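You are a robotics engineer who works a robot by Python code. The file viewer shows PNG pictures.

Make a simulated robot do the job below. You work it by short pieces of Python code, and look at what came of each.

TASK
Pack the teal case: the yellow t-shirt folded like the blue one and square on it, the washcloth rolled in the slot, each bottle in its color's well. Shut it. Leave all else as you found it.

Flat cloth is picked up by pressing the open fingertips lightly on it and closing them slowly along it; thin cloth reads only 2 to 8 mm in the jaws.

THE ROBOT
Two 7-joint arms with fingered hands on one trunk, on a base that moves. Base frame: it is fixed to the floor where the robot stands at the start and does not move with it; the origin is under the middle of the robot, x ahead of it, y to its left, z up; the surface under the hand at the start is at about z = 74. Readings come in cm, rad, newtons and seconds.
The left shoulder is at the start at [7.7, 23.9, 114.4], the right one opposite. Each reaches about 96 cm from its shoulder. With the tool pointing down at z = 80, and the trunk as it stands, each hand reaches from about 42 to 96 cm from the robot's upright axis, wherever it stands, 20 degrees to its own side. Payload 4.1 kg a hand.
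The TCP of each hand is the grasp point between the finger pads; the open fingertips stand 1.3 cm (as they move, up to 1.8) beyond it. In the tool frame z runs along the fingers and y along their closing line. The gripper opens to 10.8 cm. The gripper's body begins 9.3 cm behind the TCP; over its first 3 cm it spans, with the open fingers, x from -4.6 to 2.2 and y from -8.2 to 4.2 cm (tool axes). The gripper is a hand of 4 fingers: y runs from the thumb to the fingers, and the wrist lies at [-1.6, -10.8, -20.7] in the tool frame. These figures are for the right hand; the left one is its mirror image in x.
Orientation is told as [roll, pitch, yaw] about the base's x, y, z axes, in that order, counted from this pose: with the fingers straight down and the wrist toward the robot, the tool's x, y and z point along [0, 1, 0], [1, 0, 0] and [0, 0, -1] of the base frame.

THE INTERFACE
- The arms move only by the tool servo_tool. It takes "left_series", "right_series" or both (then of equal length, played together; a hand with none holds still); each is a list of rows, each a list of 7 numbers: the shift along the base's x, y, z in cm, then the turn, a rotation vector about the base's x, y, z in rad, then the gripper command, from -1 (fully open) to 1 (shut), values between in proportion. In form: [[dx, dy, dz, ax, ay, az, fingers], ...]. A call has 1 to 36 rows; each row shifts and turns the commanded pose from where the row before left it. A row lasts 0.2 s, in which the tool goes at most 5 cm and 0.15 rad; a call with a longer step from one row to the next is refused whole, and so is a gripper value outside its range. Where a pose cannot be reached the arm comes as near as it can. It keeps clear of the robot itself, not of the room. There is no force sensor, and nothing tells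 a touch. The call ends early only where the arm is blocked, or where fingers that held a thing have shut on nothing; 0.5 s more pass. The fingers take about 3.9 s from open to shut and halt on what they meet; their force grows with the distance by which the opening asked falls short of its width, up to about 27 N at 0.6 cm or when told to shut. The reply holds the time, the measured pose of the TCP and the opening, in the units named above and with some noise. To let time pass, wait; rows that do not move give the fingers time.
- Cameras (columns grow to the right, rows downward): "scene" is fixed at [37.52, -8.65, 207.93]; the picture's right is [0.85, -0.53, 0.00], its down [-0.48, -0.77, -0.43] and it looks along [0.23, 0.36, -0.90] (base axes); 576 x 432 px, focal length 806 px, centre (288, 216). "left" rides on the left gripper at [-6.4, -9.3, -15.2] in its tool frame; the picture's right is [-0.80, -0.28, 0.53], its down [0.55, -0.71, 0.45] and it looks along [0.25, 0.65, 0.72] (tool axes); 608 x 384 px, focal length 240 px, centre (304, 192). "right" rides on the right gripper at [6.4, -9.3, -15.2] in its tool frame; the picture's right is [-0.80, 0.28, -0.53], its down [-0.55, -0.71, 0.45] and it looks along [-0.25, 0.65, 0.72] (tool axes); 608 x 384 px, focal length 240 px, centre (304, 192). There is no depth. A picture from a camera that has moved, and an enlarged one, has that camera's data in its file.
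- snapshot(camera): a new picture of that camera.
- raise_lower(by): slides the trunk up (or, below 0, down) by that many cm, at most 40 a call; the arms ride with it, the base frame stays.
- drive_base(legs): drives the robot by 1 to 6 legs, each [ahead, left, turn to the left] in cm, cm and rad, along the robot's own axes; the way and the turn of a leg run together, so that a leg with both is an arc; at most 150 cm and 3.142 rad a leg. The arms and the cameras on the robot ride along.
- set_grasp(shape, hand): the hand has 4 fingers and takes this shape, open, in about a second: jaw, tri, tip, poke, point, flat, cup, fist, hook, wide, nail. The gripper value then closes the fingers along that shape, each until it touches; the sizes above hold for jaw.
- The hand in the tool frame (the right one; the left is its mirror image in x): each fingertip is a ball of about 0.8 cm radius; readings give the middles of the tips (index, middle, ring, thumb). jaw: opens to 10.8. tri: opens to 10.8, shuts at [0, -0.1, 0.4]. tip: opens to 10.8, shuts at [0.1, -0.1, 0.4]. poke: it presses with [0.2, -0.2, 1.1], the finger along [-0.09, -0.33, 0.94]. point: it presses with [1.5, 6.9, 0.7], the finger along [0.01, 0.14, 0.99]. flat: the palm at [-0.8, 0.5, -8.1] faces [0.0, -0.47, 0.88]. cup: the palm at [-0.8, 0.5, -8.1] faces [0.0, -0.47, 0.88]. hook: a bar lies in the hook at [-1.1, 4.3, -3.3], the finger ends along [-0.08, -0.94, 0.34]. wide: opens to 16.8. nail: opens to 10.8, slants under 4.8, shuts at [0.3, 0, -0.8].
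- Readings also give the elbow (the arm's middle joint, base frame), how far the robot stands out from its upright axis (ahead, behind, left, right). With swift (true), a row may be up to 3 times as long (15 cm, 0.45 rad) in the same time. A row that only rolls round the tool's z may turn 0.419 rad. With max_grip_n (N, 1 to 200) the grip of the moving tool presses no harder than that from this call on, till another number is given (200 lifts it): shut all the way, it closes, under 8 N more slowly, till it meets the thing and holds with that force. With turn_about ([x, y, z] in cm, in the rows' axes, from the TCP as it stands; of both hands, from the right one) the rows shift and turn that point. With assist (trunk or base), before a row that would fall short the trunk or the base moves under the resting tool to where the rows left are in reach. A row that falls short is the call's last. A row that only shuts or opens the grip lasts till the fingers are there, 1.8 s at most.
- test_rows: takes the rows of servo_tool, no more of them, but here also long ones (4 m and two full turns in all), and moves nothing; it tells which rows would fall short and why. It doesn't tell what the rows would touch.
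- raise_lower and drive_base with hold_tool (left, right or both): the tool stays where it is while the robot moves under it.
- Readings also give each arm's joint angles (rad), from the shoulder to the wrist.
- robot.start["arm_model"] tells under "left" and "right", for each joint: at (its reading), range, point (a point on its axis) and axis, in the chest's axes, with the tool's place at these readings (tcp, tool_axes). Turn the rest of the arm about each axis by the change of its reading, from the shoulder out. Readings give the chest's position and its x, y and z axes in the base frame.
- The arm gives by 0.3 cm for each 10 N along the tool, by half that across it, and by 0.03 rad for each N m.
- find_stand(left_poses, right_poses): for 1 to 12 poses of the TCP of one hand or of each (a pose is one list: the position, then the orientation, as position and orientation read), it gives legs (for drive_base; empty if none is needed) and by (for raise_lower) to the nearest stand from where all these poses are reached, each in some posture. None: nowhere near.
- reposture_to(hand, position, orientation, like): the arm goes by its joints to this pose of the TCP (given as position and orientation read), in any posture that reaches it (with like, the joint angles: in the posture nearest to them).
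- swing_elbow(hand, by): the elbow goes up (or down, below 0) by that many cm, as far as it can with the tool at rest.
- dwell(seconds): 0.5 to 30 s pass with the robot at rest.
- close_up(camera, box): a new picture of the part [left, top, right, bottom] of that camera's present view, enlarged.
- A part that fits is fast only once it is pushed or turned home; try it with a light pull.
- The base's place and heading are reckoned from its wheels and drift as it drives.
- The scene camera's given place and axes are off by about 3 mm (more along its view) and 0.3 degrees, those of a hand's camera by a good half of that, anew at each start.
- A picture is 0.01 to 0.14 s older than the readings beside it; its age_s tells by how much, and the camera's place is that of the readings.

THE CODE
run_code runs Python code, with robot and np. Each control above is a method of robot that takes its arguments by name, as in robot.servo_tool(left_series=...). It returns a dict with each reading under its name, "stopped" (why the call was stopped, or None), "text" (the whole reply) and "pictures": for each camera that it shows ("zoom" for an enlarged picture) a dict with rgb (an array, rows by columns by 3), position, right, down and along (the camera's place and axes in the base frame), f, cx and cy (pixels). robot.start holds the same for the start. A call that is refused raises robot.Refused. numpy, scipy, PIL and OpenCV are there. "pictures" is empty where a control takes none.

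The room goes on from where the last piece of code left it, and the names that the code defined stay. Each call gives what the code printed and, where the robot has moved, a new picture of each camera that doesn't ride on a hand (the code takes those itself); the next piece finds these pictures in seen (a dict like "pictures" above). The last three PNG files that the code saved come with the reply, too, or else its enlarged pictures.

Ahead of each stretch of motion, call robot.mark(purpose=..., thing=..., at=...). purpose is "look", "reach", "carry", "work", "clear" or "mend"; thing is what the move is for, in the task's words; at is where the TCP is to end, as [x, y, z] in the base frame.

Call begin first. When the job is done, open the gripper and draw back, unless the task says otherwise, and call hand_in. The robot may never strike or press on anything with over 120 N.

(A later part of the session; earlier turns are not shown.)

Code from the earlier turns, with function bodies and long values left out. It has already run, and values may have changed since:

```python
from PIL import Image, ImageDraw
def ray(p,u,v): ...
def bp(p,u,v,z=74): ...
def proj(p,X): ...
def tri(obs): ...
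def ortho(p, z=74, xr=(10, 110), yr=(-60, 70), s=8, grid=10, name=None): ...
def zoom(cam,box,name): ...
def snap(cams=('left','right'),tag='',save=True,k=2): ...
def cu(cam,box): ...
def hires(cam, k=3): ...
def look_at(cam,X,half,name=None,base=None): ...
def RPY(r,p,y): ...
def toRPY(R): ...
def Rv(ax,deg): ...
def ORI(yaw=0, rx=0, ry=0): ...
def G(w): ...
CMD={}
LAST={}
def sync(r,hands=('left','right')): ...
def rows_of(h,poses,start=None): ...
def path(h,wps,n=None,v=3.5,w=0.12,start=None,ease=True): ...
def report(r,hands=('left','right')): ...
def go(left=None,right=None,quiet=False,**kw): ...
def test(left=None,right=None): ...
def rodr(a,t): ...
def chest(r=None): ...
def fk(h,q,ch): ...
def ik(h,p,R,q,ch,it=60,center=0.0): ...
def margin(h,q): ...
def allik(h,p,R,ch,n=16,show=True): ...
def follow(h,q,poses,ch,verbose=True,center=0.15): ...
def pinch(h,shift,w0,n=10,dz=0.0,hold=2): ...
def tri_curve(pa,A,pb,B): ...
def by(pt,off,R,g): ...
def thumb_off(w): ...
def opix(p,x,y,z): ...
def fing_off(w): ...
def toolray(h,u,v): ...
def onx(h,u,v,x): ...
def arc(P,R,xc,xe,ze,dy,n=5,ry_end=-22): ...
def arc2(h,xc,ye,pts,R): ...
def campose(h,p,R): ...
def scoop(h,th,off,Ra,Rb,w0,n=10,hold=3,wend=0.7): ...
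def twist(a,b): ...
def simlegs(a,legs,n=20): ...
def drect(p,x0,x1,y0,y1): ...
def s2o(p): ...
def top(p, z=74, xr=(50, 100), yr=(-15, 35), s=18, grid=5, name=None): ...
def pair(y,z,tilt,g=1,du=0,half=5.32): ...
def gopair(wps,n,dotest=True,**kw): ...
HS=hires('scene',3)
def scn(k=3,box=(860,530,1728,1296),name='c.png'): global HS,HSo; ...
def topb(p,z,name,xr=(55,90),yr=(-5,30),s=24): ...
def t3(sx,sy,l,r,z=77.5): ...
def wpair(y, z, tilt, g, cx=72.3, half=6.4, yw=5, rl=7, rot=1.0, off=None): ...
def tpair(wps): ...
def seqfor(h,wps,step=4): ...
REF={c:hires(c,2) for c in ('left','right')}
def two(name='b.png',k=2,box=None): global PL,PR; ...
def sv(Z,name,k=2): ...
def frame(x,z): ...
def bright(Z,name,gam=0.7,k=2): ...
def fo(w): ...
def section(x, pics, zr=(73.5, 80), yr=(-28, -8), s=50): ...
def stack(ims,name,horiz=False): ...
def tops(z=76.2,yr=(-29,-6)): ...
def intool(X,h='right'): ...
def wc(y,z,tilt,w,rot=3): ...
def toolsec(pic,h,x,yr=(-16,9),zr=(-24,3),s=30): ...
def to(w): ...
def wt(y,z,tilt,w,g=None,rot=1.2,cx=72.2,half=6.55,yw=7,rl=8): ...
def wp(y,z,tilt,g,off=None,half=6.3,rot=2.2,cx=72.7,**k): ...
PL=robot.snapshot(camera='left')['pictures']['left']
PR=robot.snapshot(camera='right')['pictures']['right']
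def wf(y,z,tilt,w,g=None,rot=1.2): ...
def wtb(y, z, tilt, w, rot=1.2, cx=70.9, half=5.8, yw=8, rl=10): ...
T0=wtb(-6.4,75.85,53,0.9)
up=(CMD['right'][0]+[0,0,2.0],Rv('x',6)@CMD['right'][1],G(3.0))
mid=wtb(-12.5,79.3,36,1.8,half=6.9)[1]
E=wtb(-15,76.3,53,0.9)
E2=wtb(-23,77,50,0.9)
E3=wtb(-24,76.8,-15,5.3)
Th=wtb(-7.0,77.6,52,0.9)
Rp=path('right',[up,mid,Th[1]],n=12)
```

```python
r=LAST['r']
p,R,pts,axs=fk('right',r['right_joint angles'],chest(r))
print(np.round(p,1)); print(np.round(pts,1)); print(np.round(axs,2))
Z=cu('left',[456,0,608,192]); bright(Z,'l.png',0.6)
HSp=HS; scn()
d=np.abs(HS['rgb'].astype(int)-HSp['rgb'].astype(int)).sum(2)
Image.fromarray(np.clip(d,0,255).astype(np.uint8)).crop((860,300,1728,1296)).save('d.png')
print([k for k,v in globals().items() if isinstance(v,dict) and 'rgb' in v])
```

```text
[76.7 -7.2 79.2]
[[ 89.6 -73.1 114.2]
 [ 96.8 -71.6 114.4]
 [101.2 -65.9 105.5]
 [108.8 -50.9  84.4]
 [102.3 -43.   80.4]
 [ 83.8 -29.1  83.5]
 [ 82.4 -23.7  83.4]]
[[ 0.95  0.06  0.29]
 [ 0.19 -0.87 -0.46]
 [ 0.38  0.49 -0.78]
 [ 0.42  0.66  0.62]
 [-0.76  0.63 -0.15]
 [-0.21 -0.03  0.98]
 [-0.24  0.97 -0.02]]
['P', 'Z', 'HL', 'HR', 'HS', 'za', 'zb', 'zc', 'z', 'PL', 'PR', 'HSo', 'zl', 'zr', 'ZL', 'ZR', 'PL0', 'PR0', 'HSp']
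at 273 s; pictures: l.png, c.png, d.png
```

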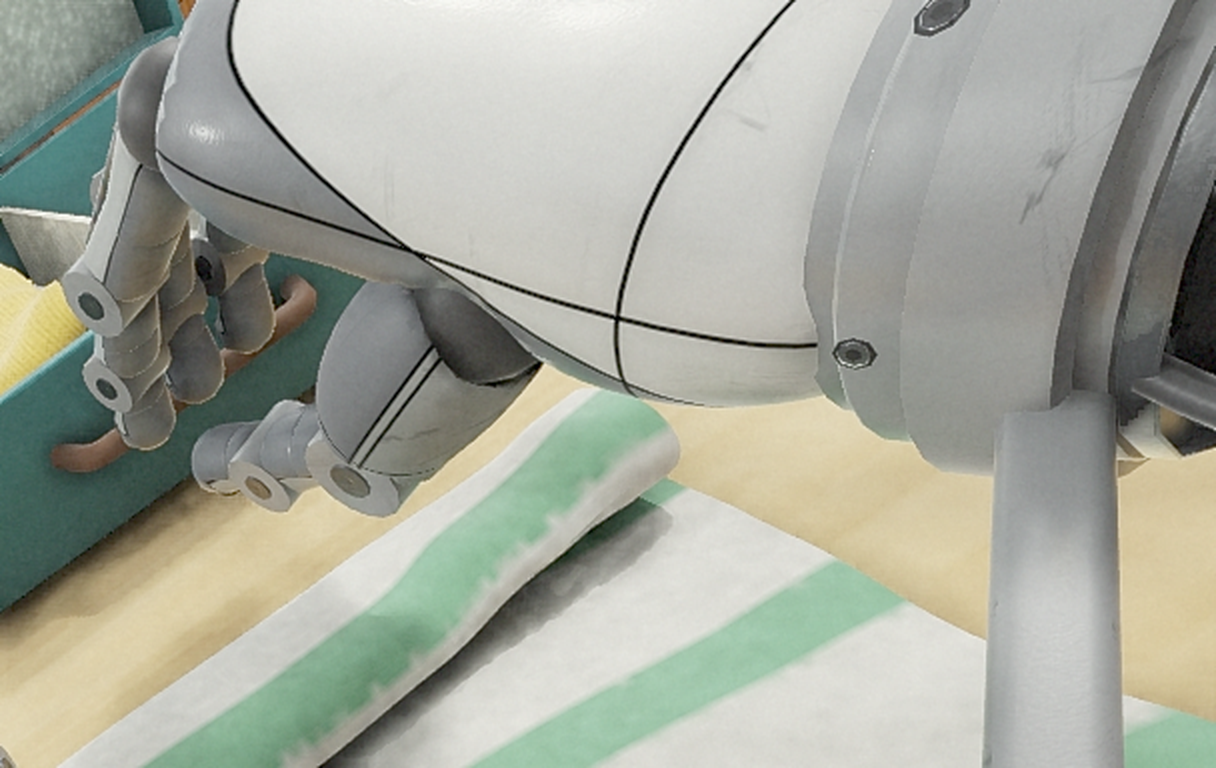

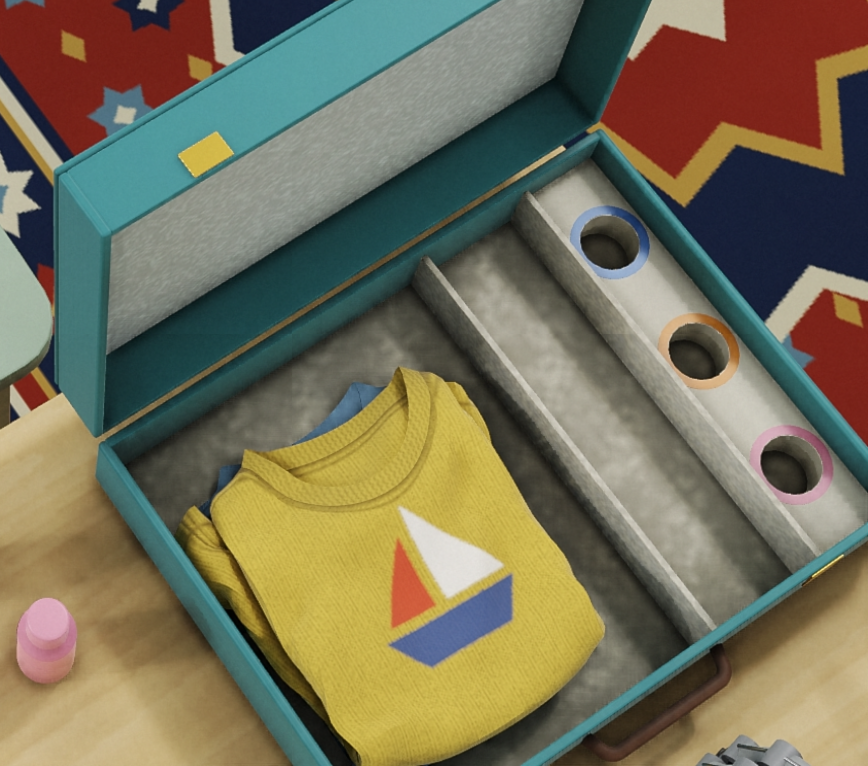

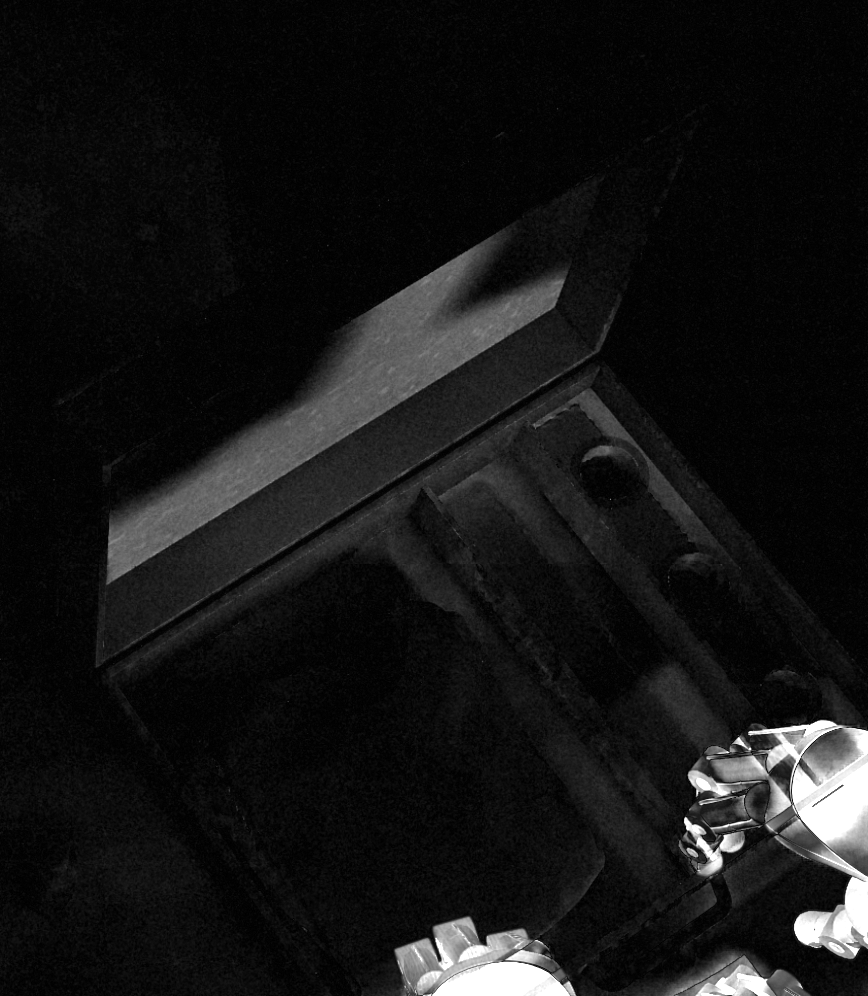

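```python
def wf(y,z,tilt,w,g=None,rot=3.2): return wpair(y,z,tilt,G(w) if g is None else g,cx=72.6,rot=rot,off=fo(w),half=6.25,yw=7,rl=8)
S0=wf(-11.55,76.6,8,4.3)
Rp=path('right',[wf(-8.3,80.6,36,2.2)[1],wf(-10.4,80.2,19,3.5)[1],wf(-11.1,78.0,9,4.3)[1],S0[1]],n=12)
Lup=(CMD['left'][0]+[0,0,1.7],CMD['left'][1],G(3.7))
Lp=[CMD['left']]*11+path('left',[Lup,wf(-12.8,79.0,9,4.1)[0],wf(-11.3,78.0,8,4.3)[0],S0[0]],n=7)
t=test(Lp,Rp)
robot.mark(purpose='work',thing='washcloth',at=[float(v) for v in S0[1][0]])
if 'every row' in t['text']:
    r=go(Lp,Rp); two(); tops(76.0,(-28,-6))
```

```text
every row is in reach
left fingertips at the last pose, as now bent (base frame): [[67.0, -12.4, 76.6], [65.3, -12.2, 76.4], [63.5, -12.0, 76.6], [65.7, -17.2, 75.8]]
right fingertips at the last pose, as now bent (base frame): [[78.4, -13.3, 76.5], [80.1, -12.7, 76.3], [81.9, -12.2, 76.4], [79.3, -14.6, 76.4]]
left pos [ 66.06 -14.86  76.59] err [-0.05  0.01  0.04] roterr [ 0.007  0.002 -0.003] w 4.18 elbow [32.8, -47.5, 92.2]
   q [0.777, 0.565, -1.124, 1.815, 0.201, -1.182, 1.316]
   tips tool [[-0.91, 2.9, 0.46], [0.94, 2.84, 0.4], [2.65, 2.94, -0.06], [0.17, -2.86, 0.26]]
   tips base [[67.22, -12.02, 76.71], [65.38, -11.92, 76.55], [63.63, -11.74, 76.81], [65.73, -17.62, 75.85]]
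right pos [ 79.39 -14.04  76.57] err [-0.03  0.08  0.02] roterr [-0.002  0.     0.003] w 4.16 elbow [114.5, -45.5, 92.5]
   q [0.695, 0.689, -1.038, 1.878, 0.25, -1.122, 1.237]
   tips tool [[0.81, 2.93, 0.4], [-1.06, 2.83, 0.36], [-2.81, 3.02, -0.03], [-0.17, -3.05, 0.38]]
   tips base [[78.02, -11.3, 76.72], [79.86, -11.03, 76.52], [81.59, -10.55, 76.72], [80.04, -16.92, 75.71]]
t 277.2 stopped None chest [73.3, -80.51, 114.23]
at 277 s; pictures: scene, l.png, r.png, t2.png
```

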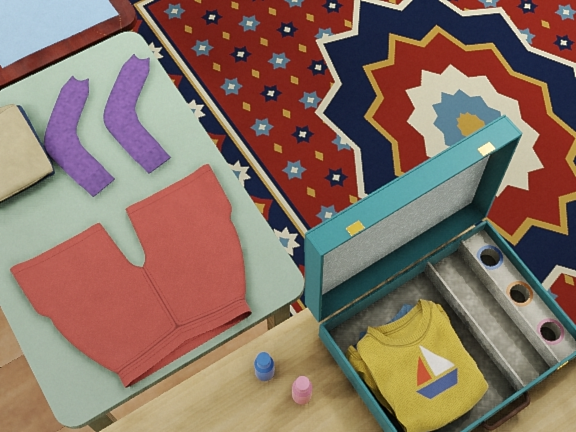

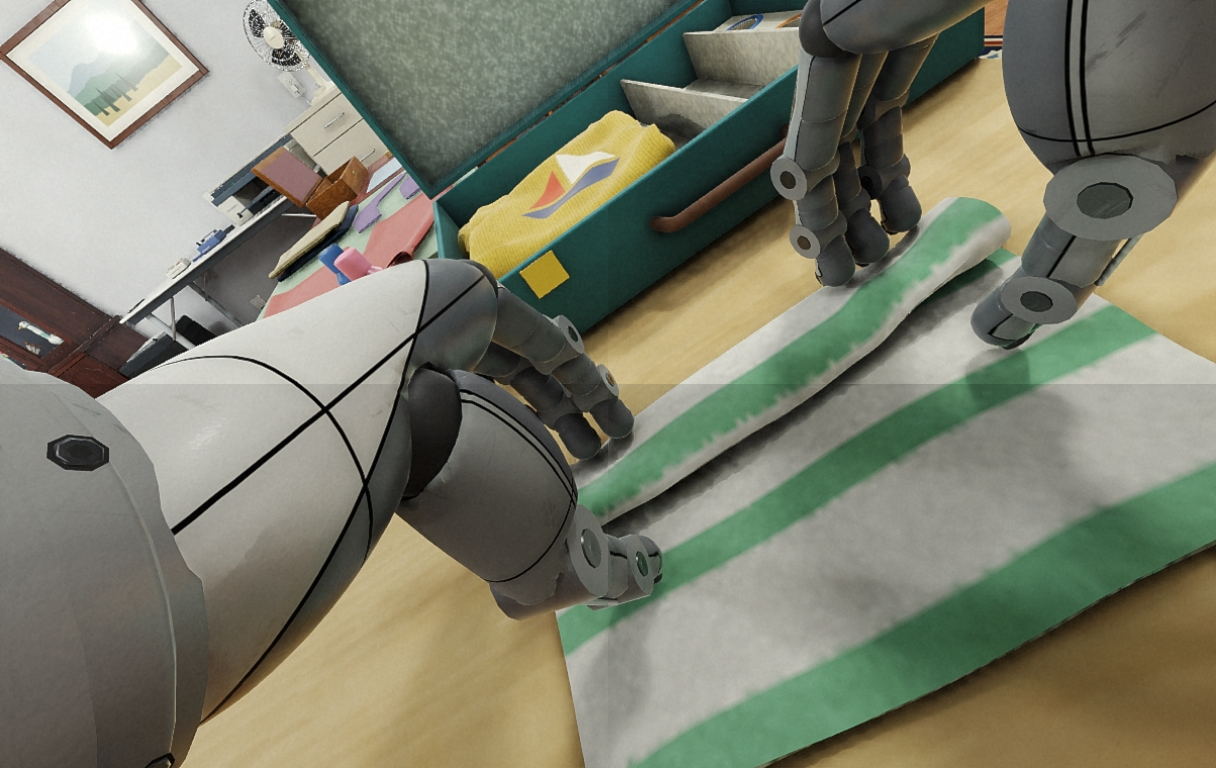

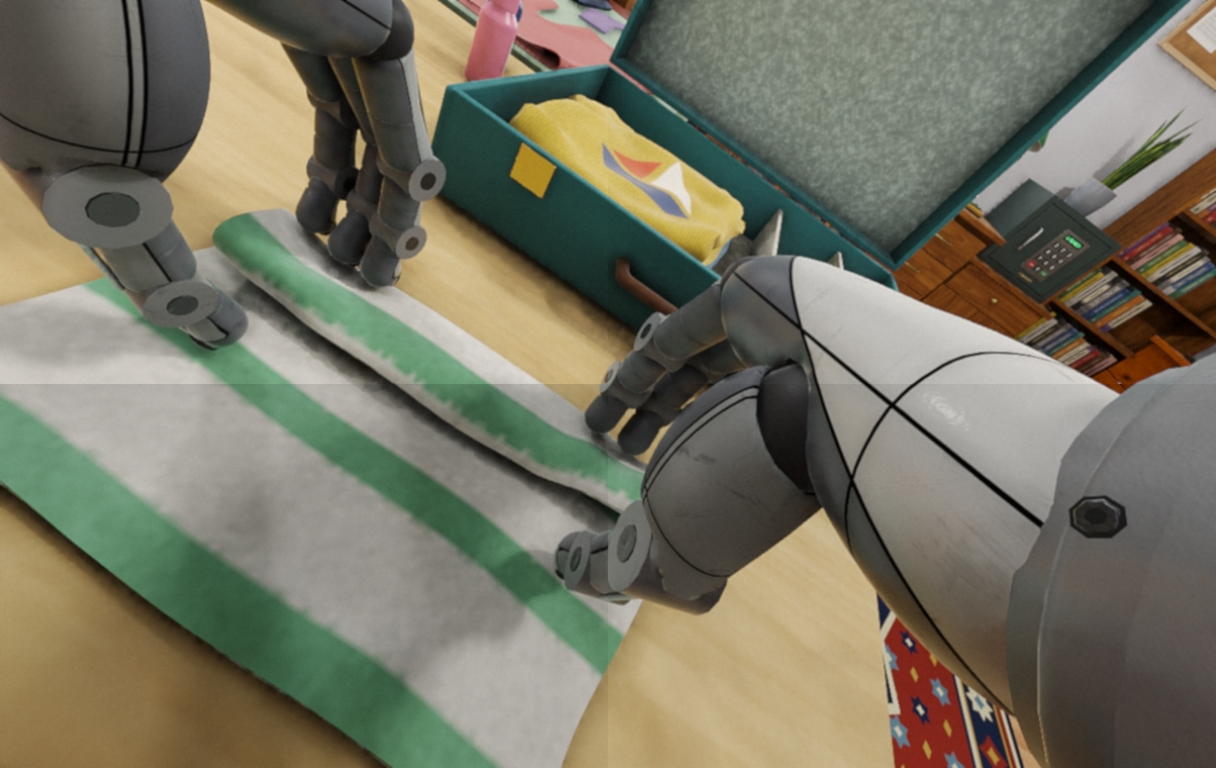

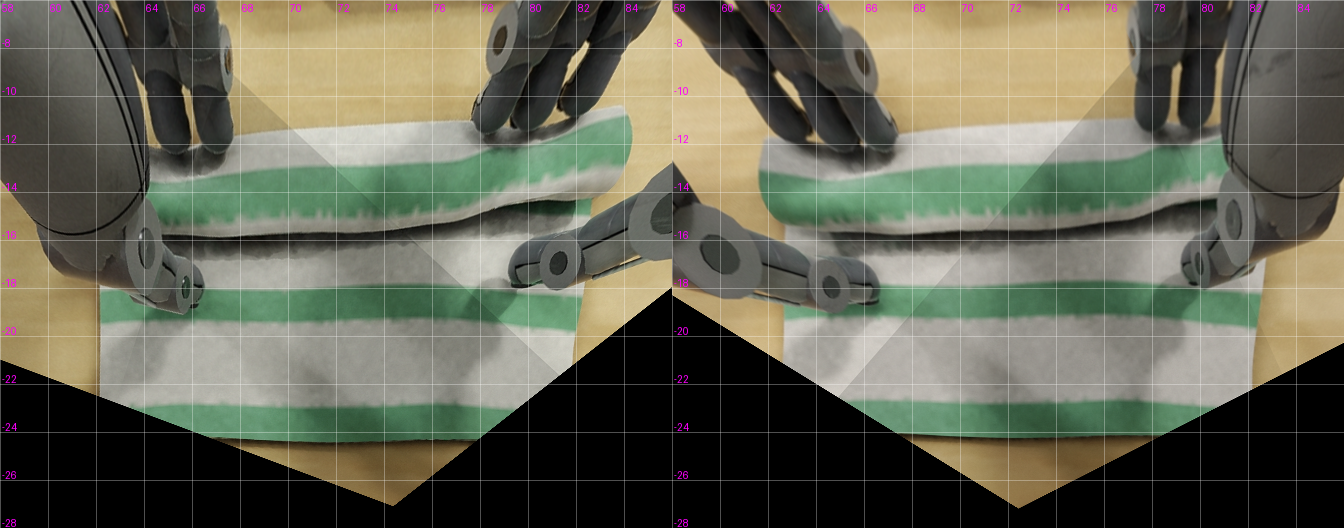

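```python
robot.mark(purpose='work',thing='washcloth',at=[66,-20,79])
W=[wf(-12.1,76.35,6,4.3,rot=2.8),wf(-13.7,76.45,-4,4.1,rot=1.6),wf(-15.6,76.65,-22,3.6,rot=0.4),wf(-17.5,76.85,-42,3.1,rot=-0.5),wf(-19.2,77.0,-53,3.0,rot=-1)]
r=gopair(W,20); two(); tops(76.0,(-30,-8))
```

```text
left pos [ 65.96 -20.06  79.1 ] err [-0.04  0.1   0.05] roterr [ 0.007 -0.001  0.002] w 2.93 elbow [40.4, -39.0, 100.9]
   q [1.101, 0.422, -0.967, 1.281, 1.44, -1.669, 0.906]
   tips tool [[-0.92, 2.28, 0.46], [1.01, 2.33, 0.38], [2.83, 2.41, 0.02], [0.12, -2.44, 0.33]]
   tips base [[67.22, -19.0, 77.22], [65.32, -18.95, 76.87], [63.5, -18.65, 76.7], [65.56, -21.82, 80.78]]
right pos [ 79.17 -20.31  79.04] err [ 0.    0.08 -0.01] roterr [-0.001  0.002 -0.006] w 2.9 elbow [107.4, -37.5, 99.4]
   q [0.991, 0.569, -0.89, 1.449, 1.435, -1.674, 1.038]
   tips tool [[0.79, 2.26, 0.38], [-1.08, 2.13, 0.38], [-2.71, 2.44, 0.01], [-0.07, -2.29, 0.29]]
   tips base [[78.09, -19.18, 77.19], [79.94, -19.37, 76.95], [81.56, -18.98, 76.63], [79.44, -21.95, 80.65]]
t 281.6 stopped None chest [73.32, -80.4, 114.15]
at 282 s; pictures: scene, l.png, r.png, t2.png
```

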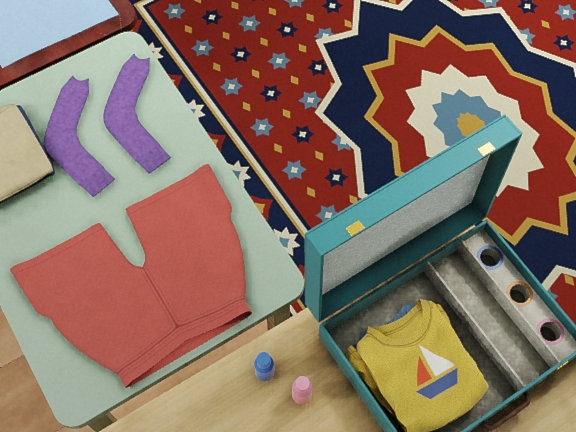

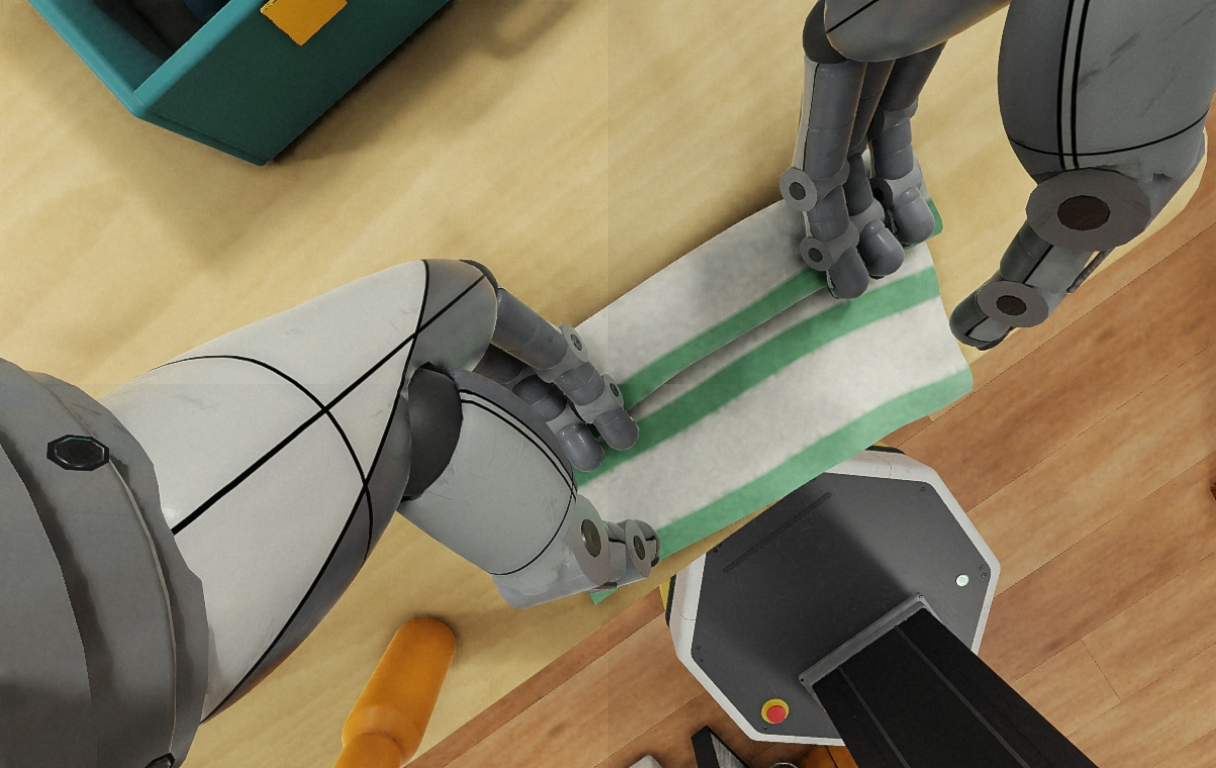

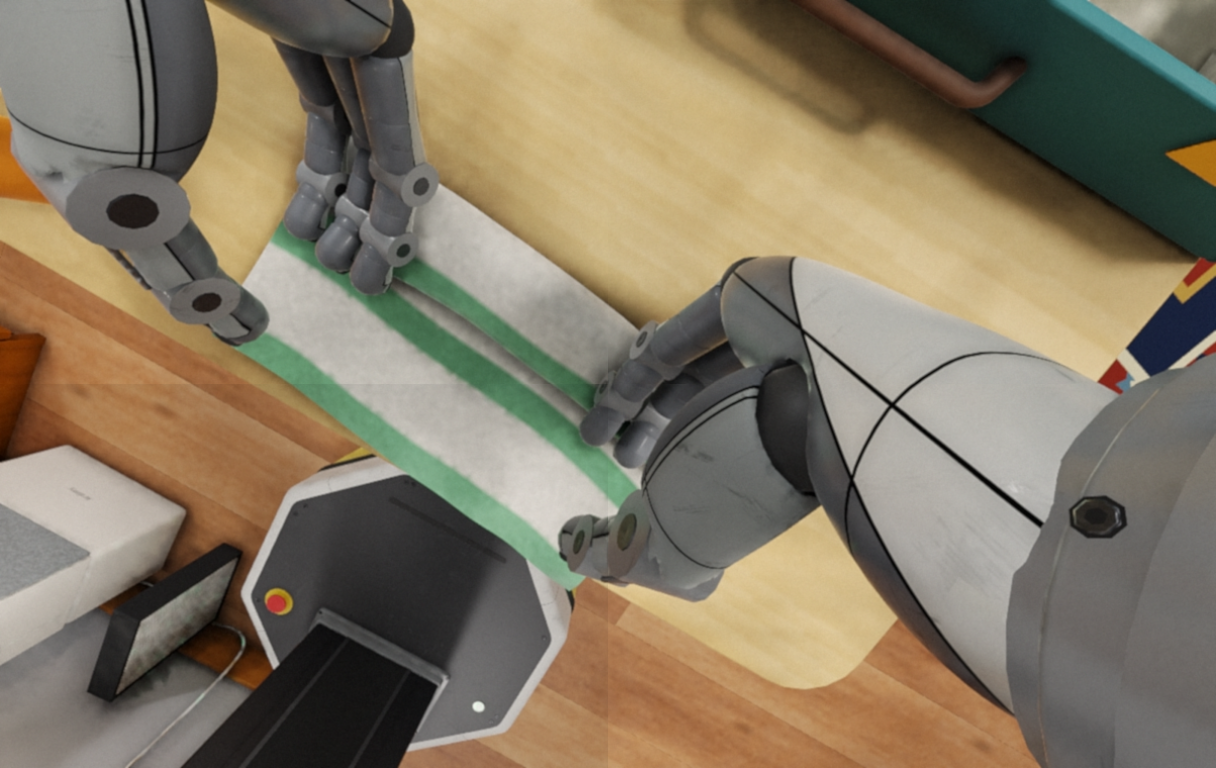

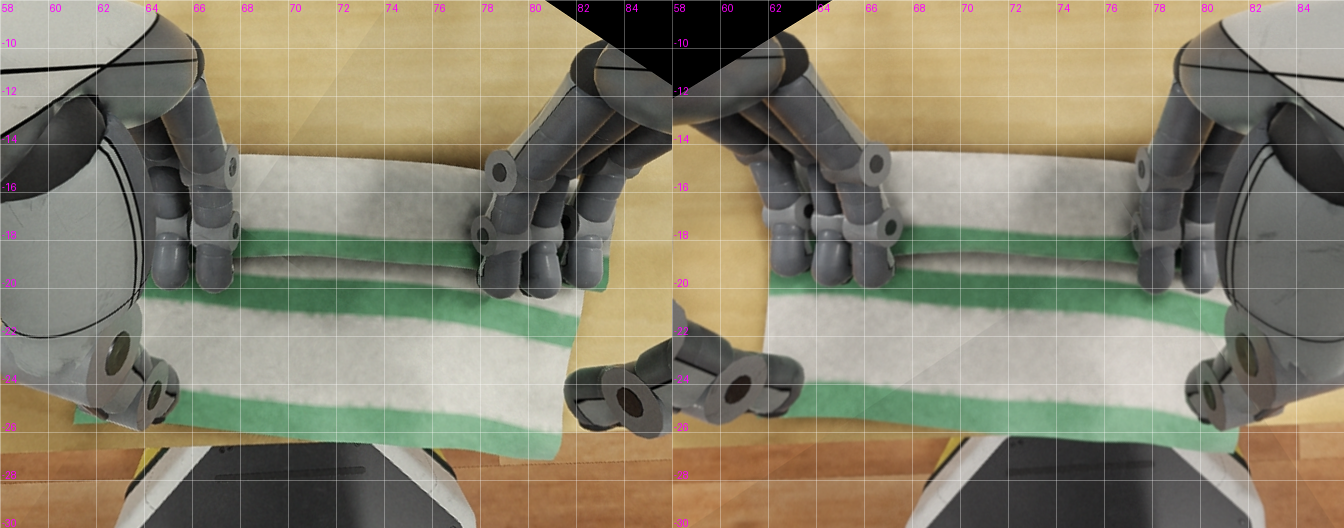

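```python
def wf(y,z,tilt,w,g=None,rot=-3.3): return wpair(y,z,tilt,G(w) if g is None else g,cx=72.5,rot=rot,off=fo(w),half=6.25,yw=7,rl=8)
robot.mark(purpose='work',thing='washcloth',at=[66,-16.5,77])
W=[wf(-19.0,78.6,-49,3.3,rot=-1),wf(-16.0,79.2,-30,4.2,rot=-2),wf(-13.6,78.0,-12,5.1),wf(-13.3,76.8,-5,5.4)]
r=gopair(W,12); two(); tops(75.3,(-30,-8))
```

```text
left pos [ 65.45 -16.28  77.47] err [-0.13  0.06  0.01] roterr [ 0.003 -0.001 -0.001] w 5.26 elbow [32.0, -45.6, 95.4]
   q [0.859, 0.606, -1.07, 1.82, 0.595, -1.22, 1.124]
   tips tool [[-0.86, 3.56, 0.43], [1.02, 3.51, 0.37], [2.9, 3.54, -0.06], [0.34, -3.54, 0.28]]
   tips base [[66.98, -12.97, 76.94], [65.13, -12.7, 76.72], [63.25, -12.31, 76.86], [64.52, -19.72, 77.38]]
right pos [ 79.02 -16.99  77.47] err [-0.    0.12  0.01] roterr [-0.    -0.001  0.001] w 5.22 elbow [113.8, -43.2, 94.9]
   q [0.782, 0.695, -1.045, 1.936, 0.501, -1.337, 1.34]
   tips tool [[0.92, 3.43, 0.4], [-1.05, 3.49, 0.37], [-2.75, 3.53, -0.02], [-0.34, -3.47, 0.29]]
   tips base [[77.83, -13.66, 76.97], [79.78, -13.49, 76.71], [81.51, -13.33, 76.84], [79.54, -20.45, 77.38]]
t 284.5 stopped None chest [73.29, -80.48, 114.27]
at 284 s; pictures: scene, l.png, r.png, t2.png
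```

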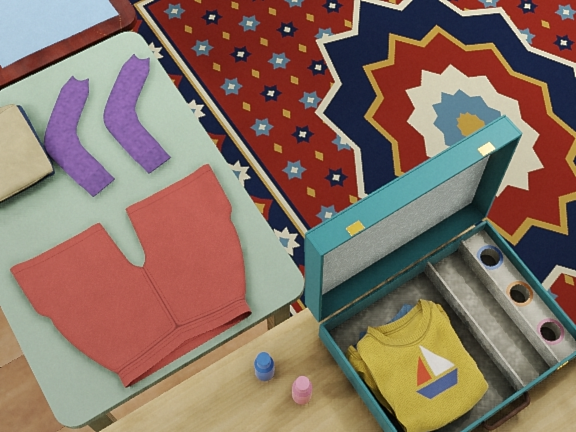

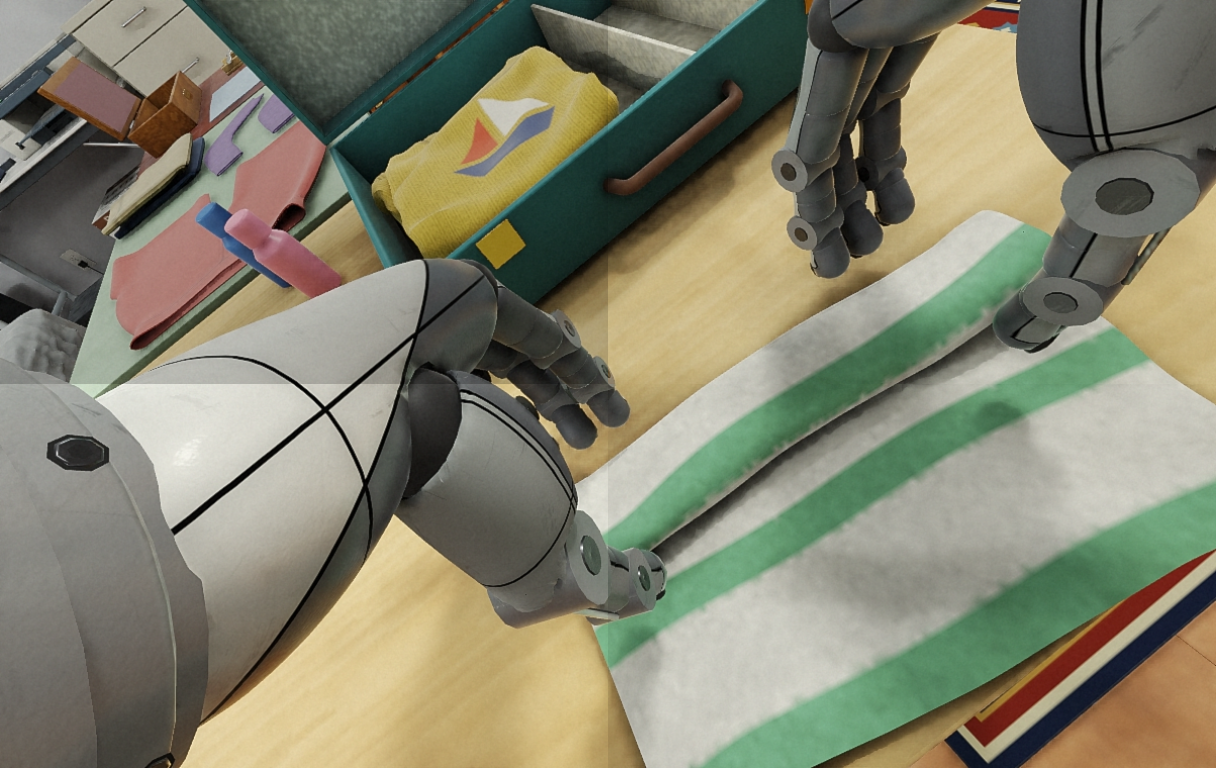

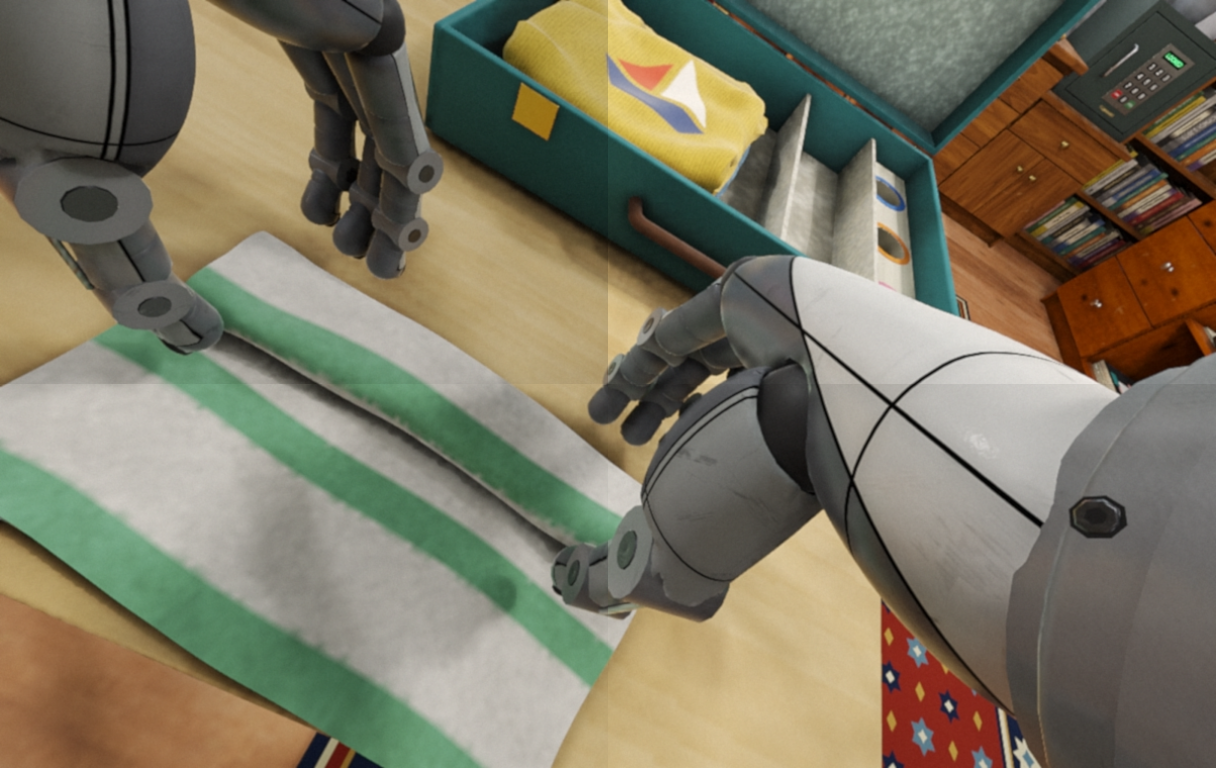

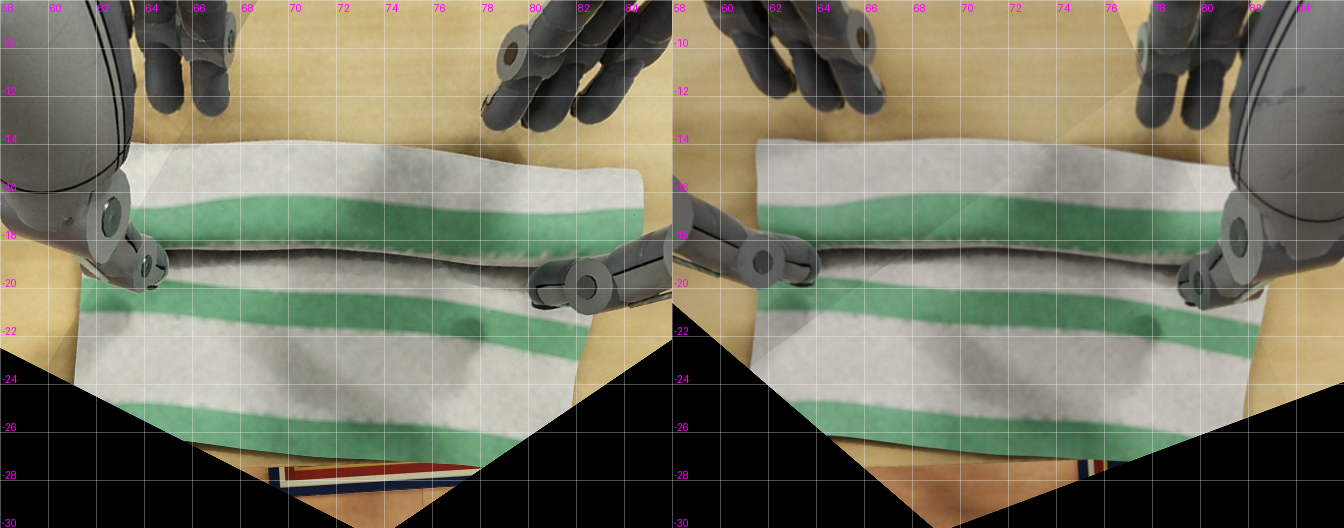

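```python
def wt(y,z,tilt,w,g=None,rot=-3.3,cx=72.3,half=7.1,yw=7,rl=8):
    # thumb tip centre at (y,z); the TCP's x stays put as the hand closes
    out=wpair(y,z,tilt,G(w) if g is None else g,cx=cx,rot=rot,off=to(w),half=6.75+0.12*(w/2+0.75),yw=yw,rl=rl)
    return out
E=wt(-19.9,75.36,-3.2,4.85)
Lp=path('left',[E[0]],n=4); Rp=path('right',[E[1]],n=4)
S=[(-19.5,75.34,-3.4,4.45),(-19.1,75.33,-3.6,4.05),(-18.7,75.32,-2.5,3.65),(-18.35,75.32,0.5,3.3),(-18.0,75.32,5,3.0),(-17.65,75.32,10,2.7),(-17.3,75.32,15,2.45),(-17.1,75.32,19,2.3)]
for s in S:
    e=wt(*s); Lp.append(e[0]); Rp.append(e[1])
print(np.round(Lp[3][0],2),np.round(Rp[3][0],2),np.round(Lp[-1][0],2),np.round(Rp[-1][0],2))
robot.mark(purpose='work',thing='washcloth',at=[float(v) for v in Lp[-1][0]])
r=go(Lp,Rp); two()
stack(section(61.2,[PR],yr=(-24,-8))+section(72,[PL],yr=(-24,-8))+section(84,[PL],yr=(-24,-8)),'s.png')
```

```text
[ 65.7  -16.35  75.53] [ 79.26 -17.13  75.53] [ 65.62 -15.04  76.25] [ 79.18 -15.82  76.25]
left pos [ 65.57 -15.06  76.25] err [-0.05 -0.02  0.  ] roterr [ 0.001 -0.002 -0.001] w 1.96 elbow [31.5, -51.3, 89.2]
   q [0.649, 0.579, -1.086, 1.819, -0.035, -0.986, 1.248]
   tips tool [[-0.84, 1.53, 0.37], [1.0, 1.82, 0.29], [2.81, 1.44, 0.01], [-0.02, -1.36, 0.21]]
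   tips base [[66.71, -13.71, 76.5], [64.96, -13.07, 76.5], [63.09, -13.11, 76.47], [65.39, -16.26, 75.59]]
right pos [ 79.18 -15.76  76.28] err [0.   0.06 0.03] roterr [-0.     0.002  0.001] w 2.18 elbow [114.4, -47.5, 90.3]
   q [0.63, 0.672, -1.134, 1.911, -0.127, -1.183, 1.478]
   tips tool [[0.87, 1.87, 0.39], [-0.94, 1.92, 0.42], [-2.76, 2.0, 0.04], [-0.1, -1.89, 0.33]]
   tips base [[78.15, -13.97, 76.63], [79.93, -13.72, 76.45], [81.77, -13.58, 76.66], [79.37, -17.41, 75.32]]
t 287.4 stopped None chest [73.3, -80.56, 114.17]
at 288 s; pictures: scene, l.png, r.png, s.png
```

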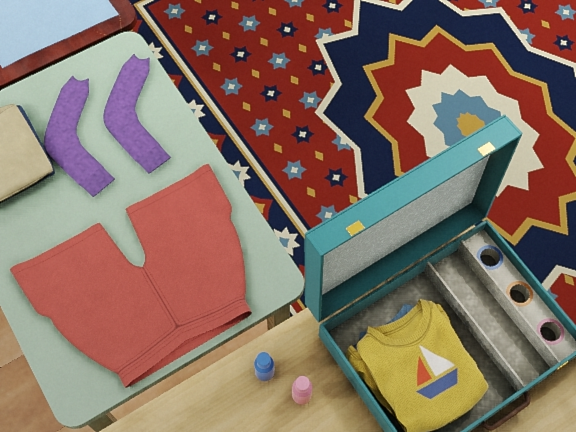

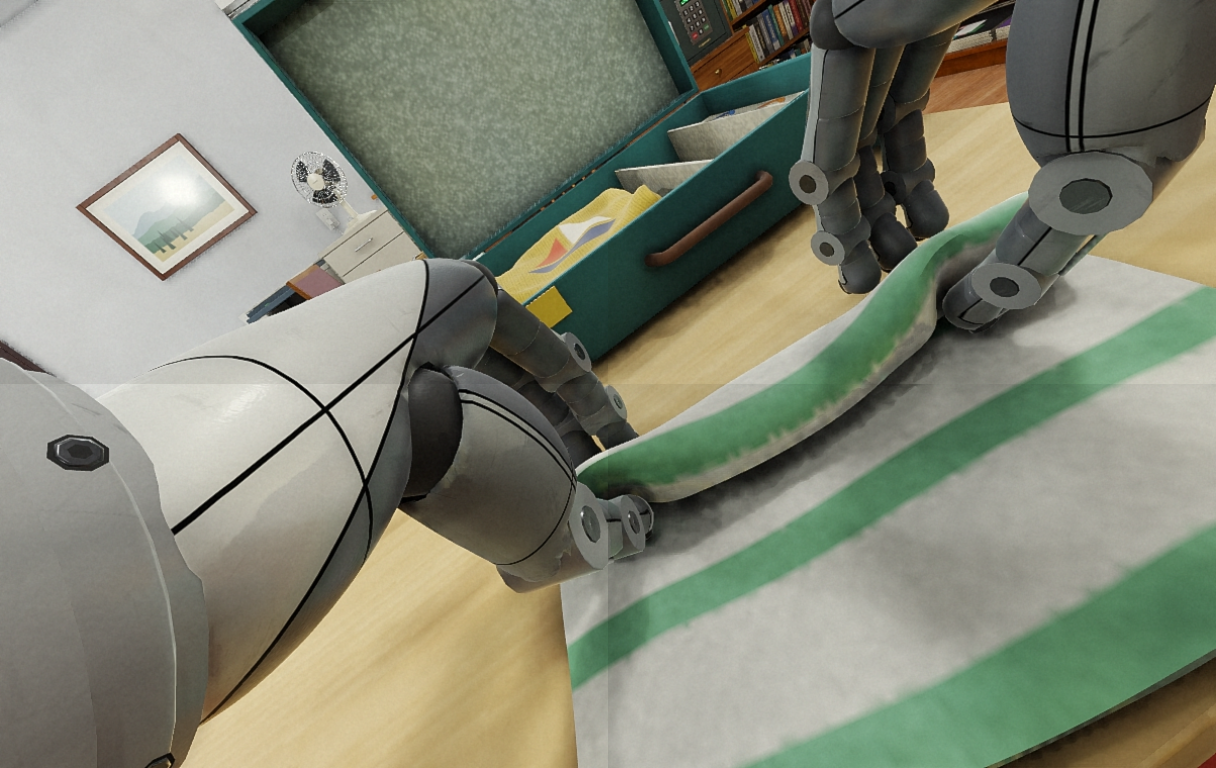

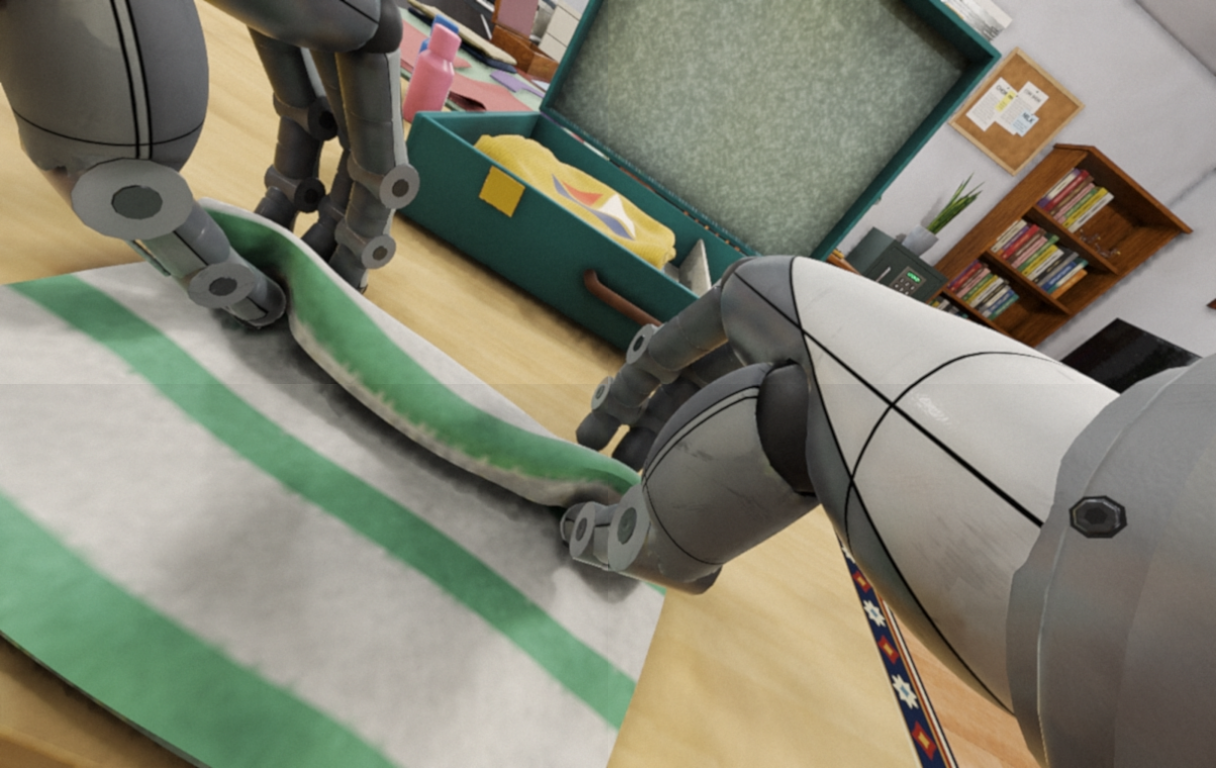

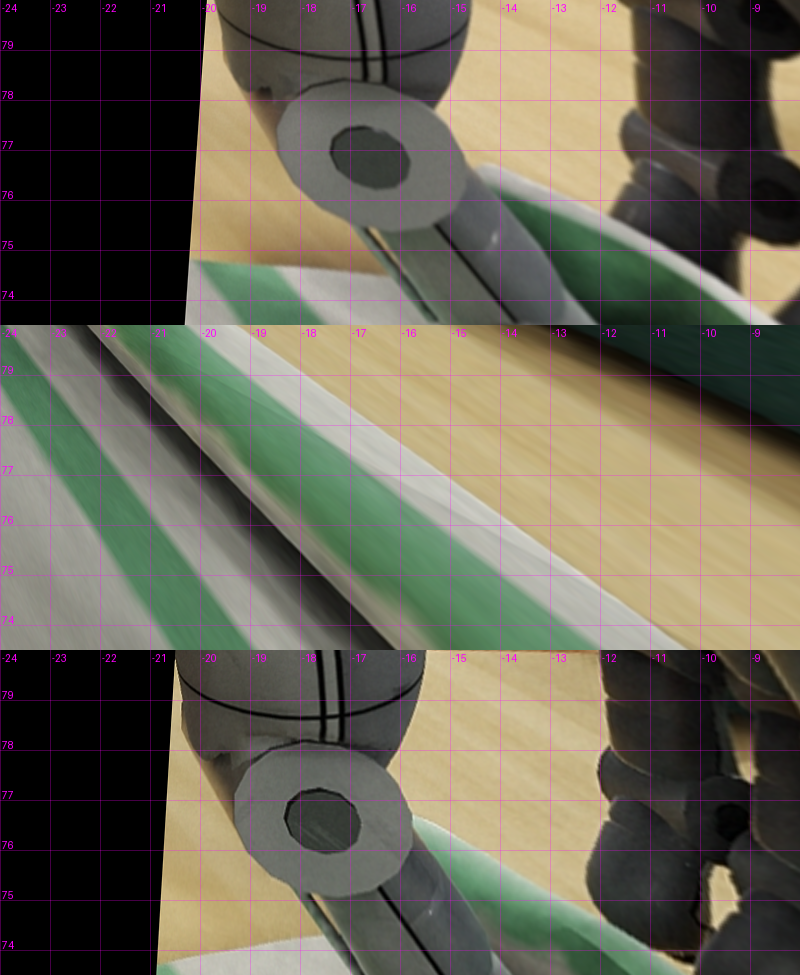

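```python
def wf(y,z,tilt,w,g=None,rot=-3.3): return wpair(y,z,tilt,G(w) if g is None else g,cx=72.45,rot=rot,off=fo(w),half=6.6-0.12*(max(w,0.6)/2-0.3),yw=7,rl=8)
seq=[(-13.7,76.6,22,1.9),(-14.0,76.8,26,1.65),(-14.4,76.95,29,1.65),(-14.85,77.05,27,2.0),(-15.35,77.1,22,2.45),(-15.9,77.1,17,2.9),(-16.5,77.1,13,3.3),(-17.1,77.1,10,3.7),(-17.7,77.1,7,3.7),(-18.2,77.1,5,3.7),(-18.6,77.1,4,3.7)]
Ws=[wf(*s) for s in seq]
print(np.round(Ws[0][0][0],2),np.round(Ws[0][1][0],2))
robot.mark(purpose='work',thing='washcloth',at=[float(v) for v in Ws[-1][0][0]])
r=go([w[0] for w in Ws],[w[1] for w in Ws])
two(); tops(76.0,(-30,-8))
```

```text
[ 65.57 -15.06  76.31] [ 79.13 -15.84  76.31]
left pos [ 65.47 -20.84  77.27] err [-0.05  0.01 -0.02] roterr [ 0.003 -0.001  0.003] w 3.58 elbow [30.0, -49.8, 91.8]
   q [0.712, 0.635, -1.089, 2.005, 0.297, -1.237, 1.216]
   tips tool [[-0.88, 2.64, 0.35], [1.05, 2.59, 0.39], [2.89, 2.59, 0.08], [0.21, -2.65, 0.26]]
   tips base [[66.84, -18.39, 77.27], [64.95, -18.08, 76.98], [63.12, -17.76, 77.05], [64.84, -23.38, 76.75]]
right pos [ 79.09 -21.61  77.3 ] err [0.01 0.03 0.01] roterr [-0.003  0.004 -0.   ] w 3.49 elbow [115.2, -47.0, 91.5]
   q [0.648, 0.7, -1.08, 2.098, 0.202, -1.384, 1.414]
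   tips tool [[0.91, 2.58, 0.43], [-1.01, 2.54, 0.4], [-2.76, 2.73, 0.01], [-0.28, -2.57, 0.33]]
   tips base [[77.97, -19.08, 77.21], [79.87, -18.98, 76.98], [81.64, -18.69, 77.15], [79.48, -24.12, 76.72]]
t 290.2 stopped None chest [73.29, -80.56, 114.22]
at 290 s; pictures: scene, l.png, r.png, t2.png
```

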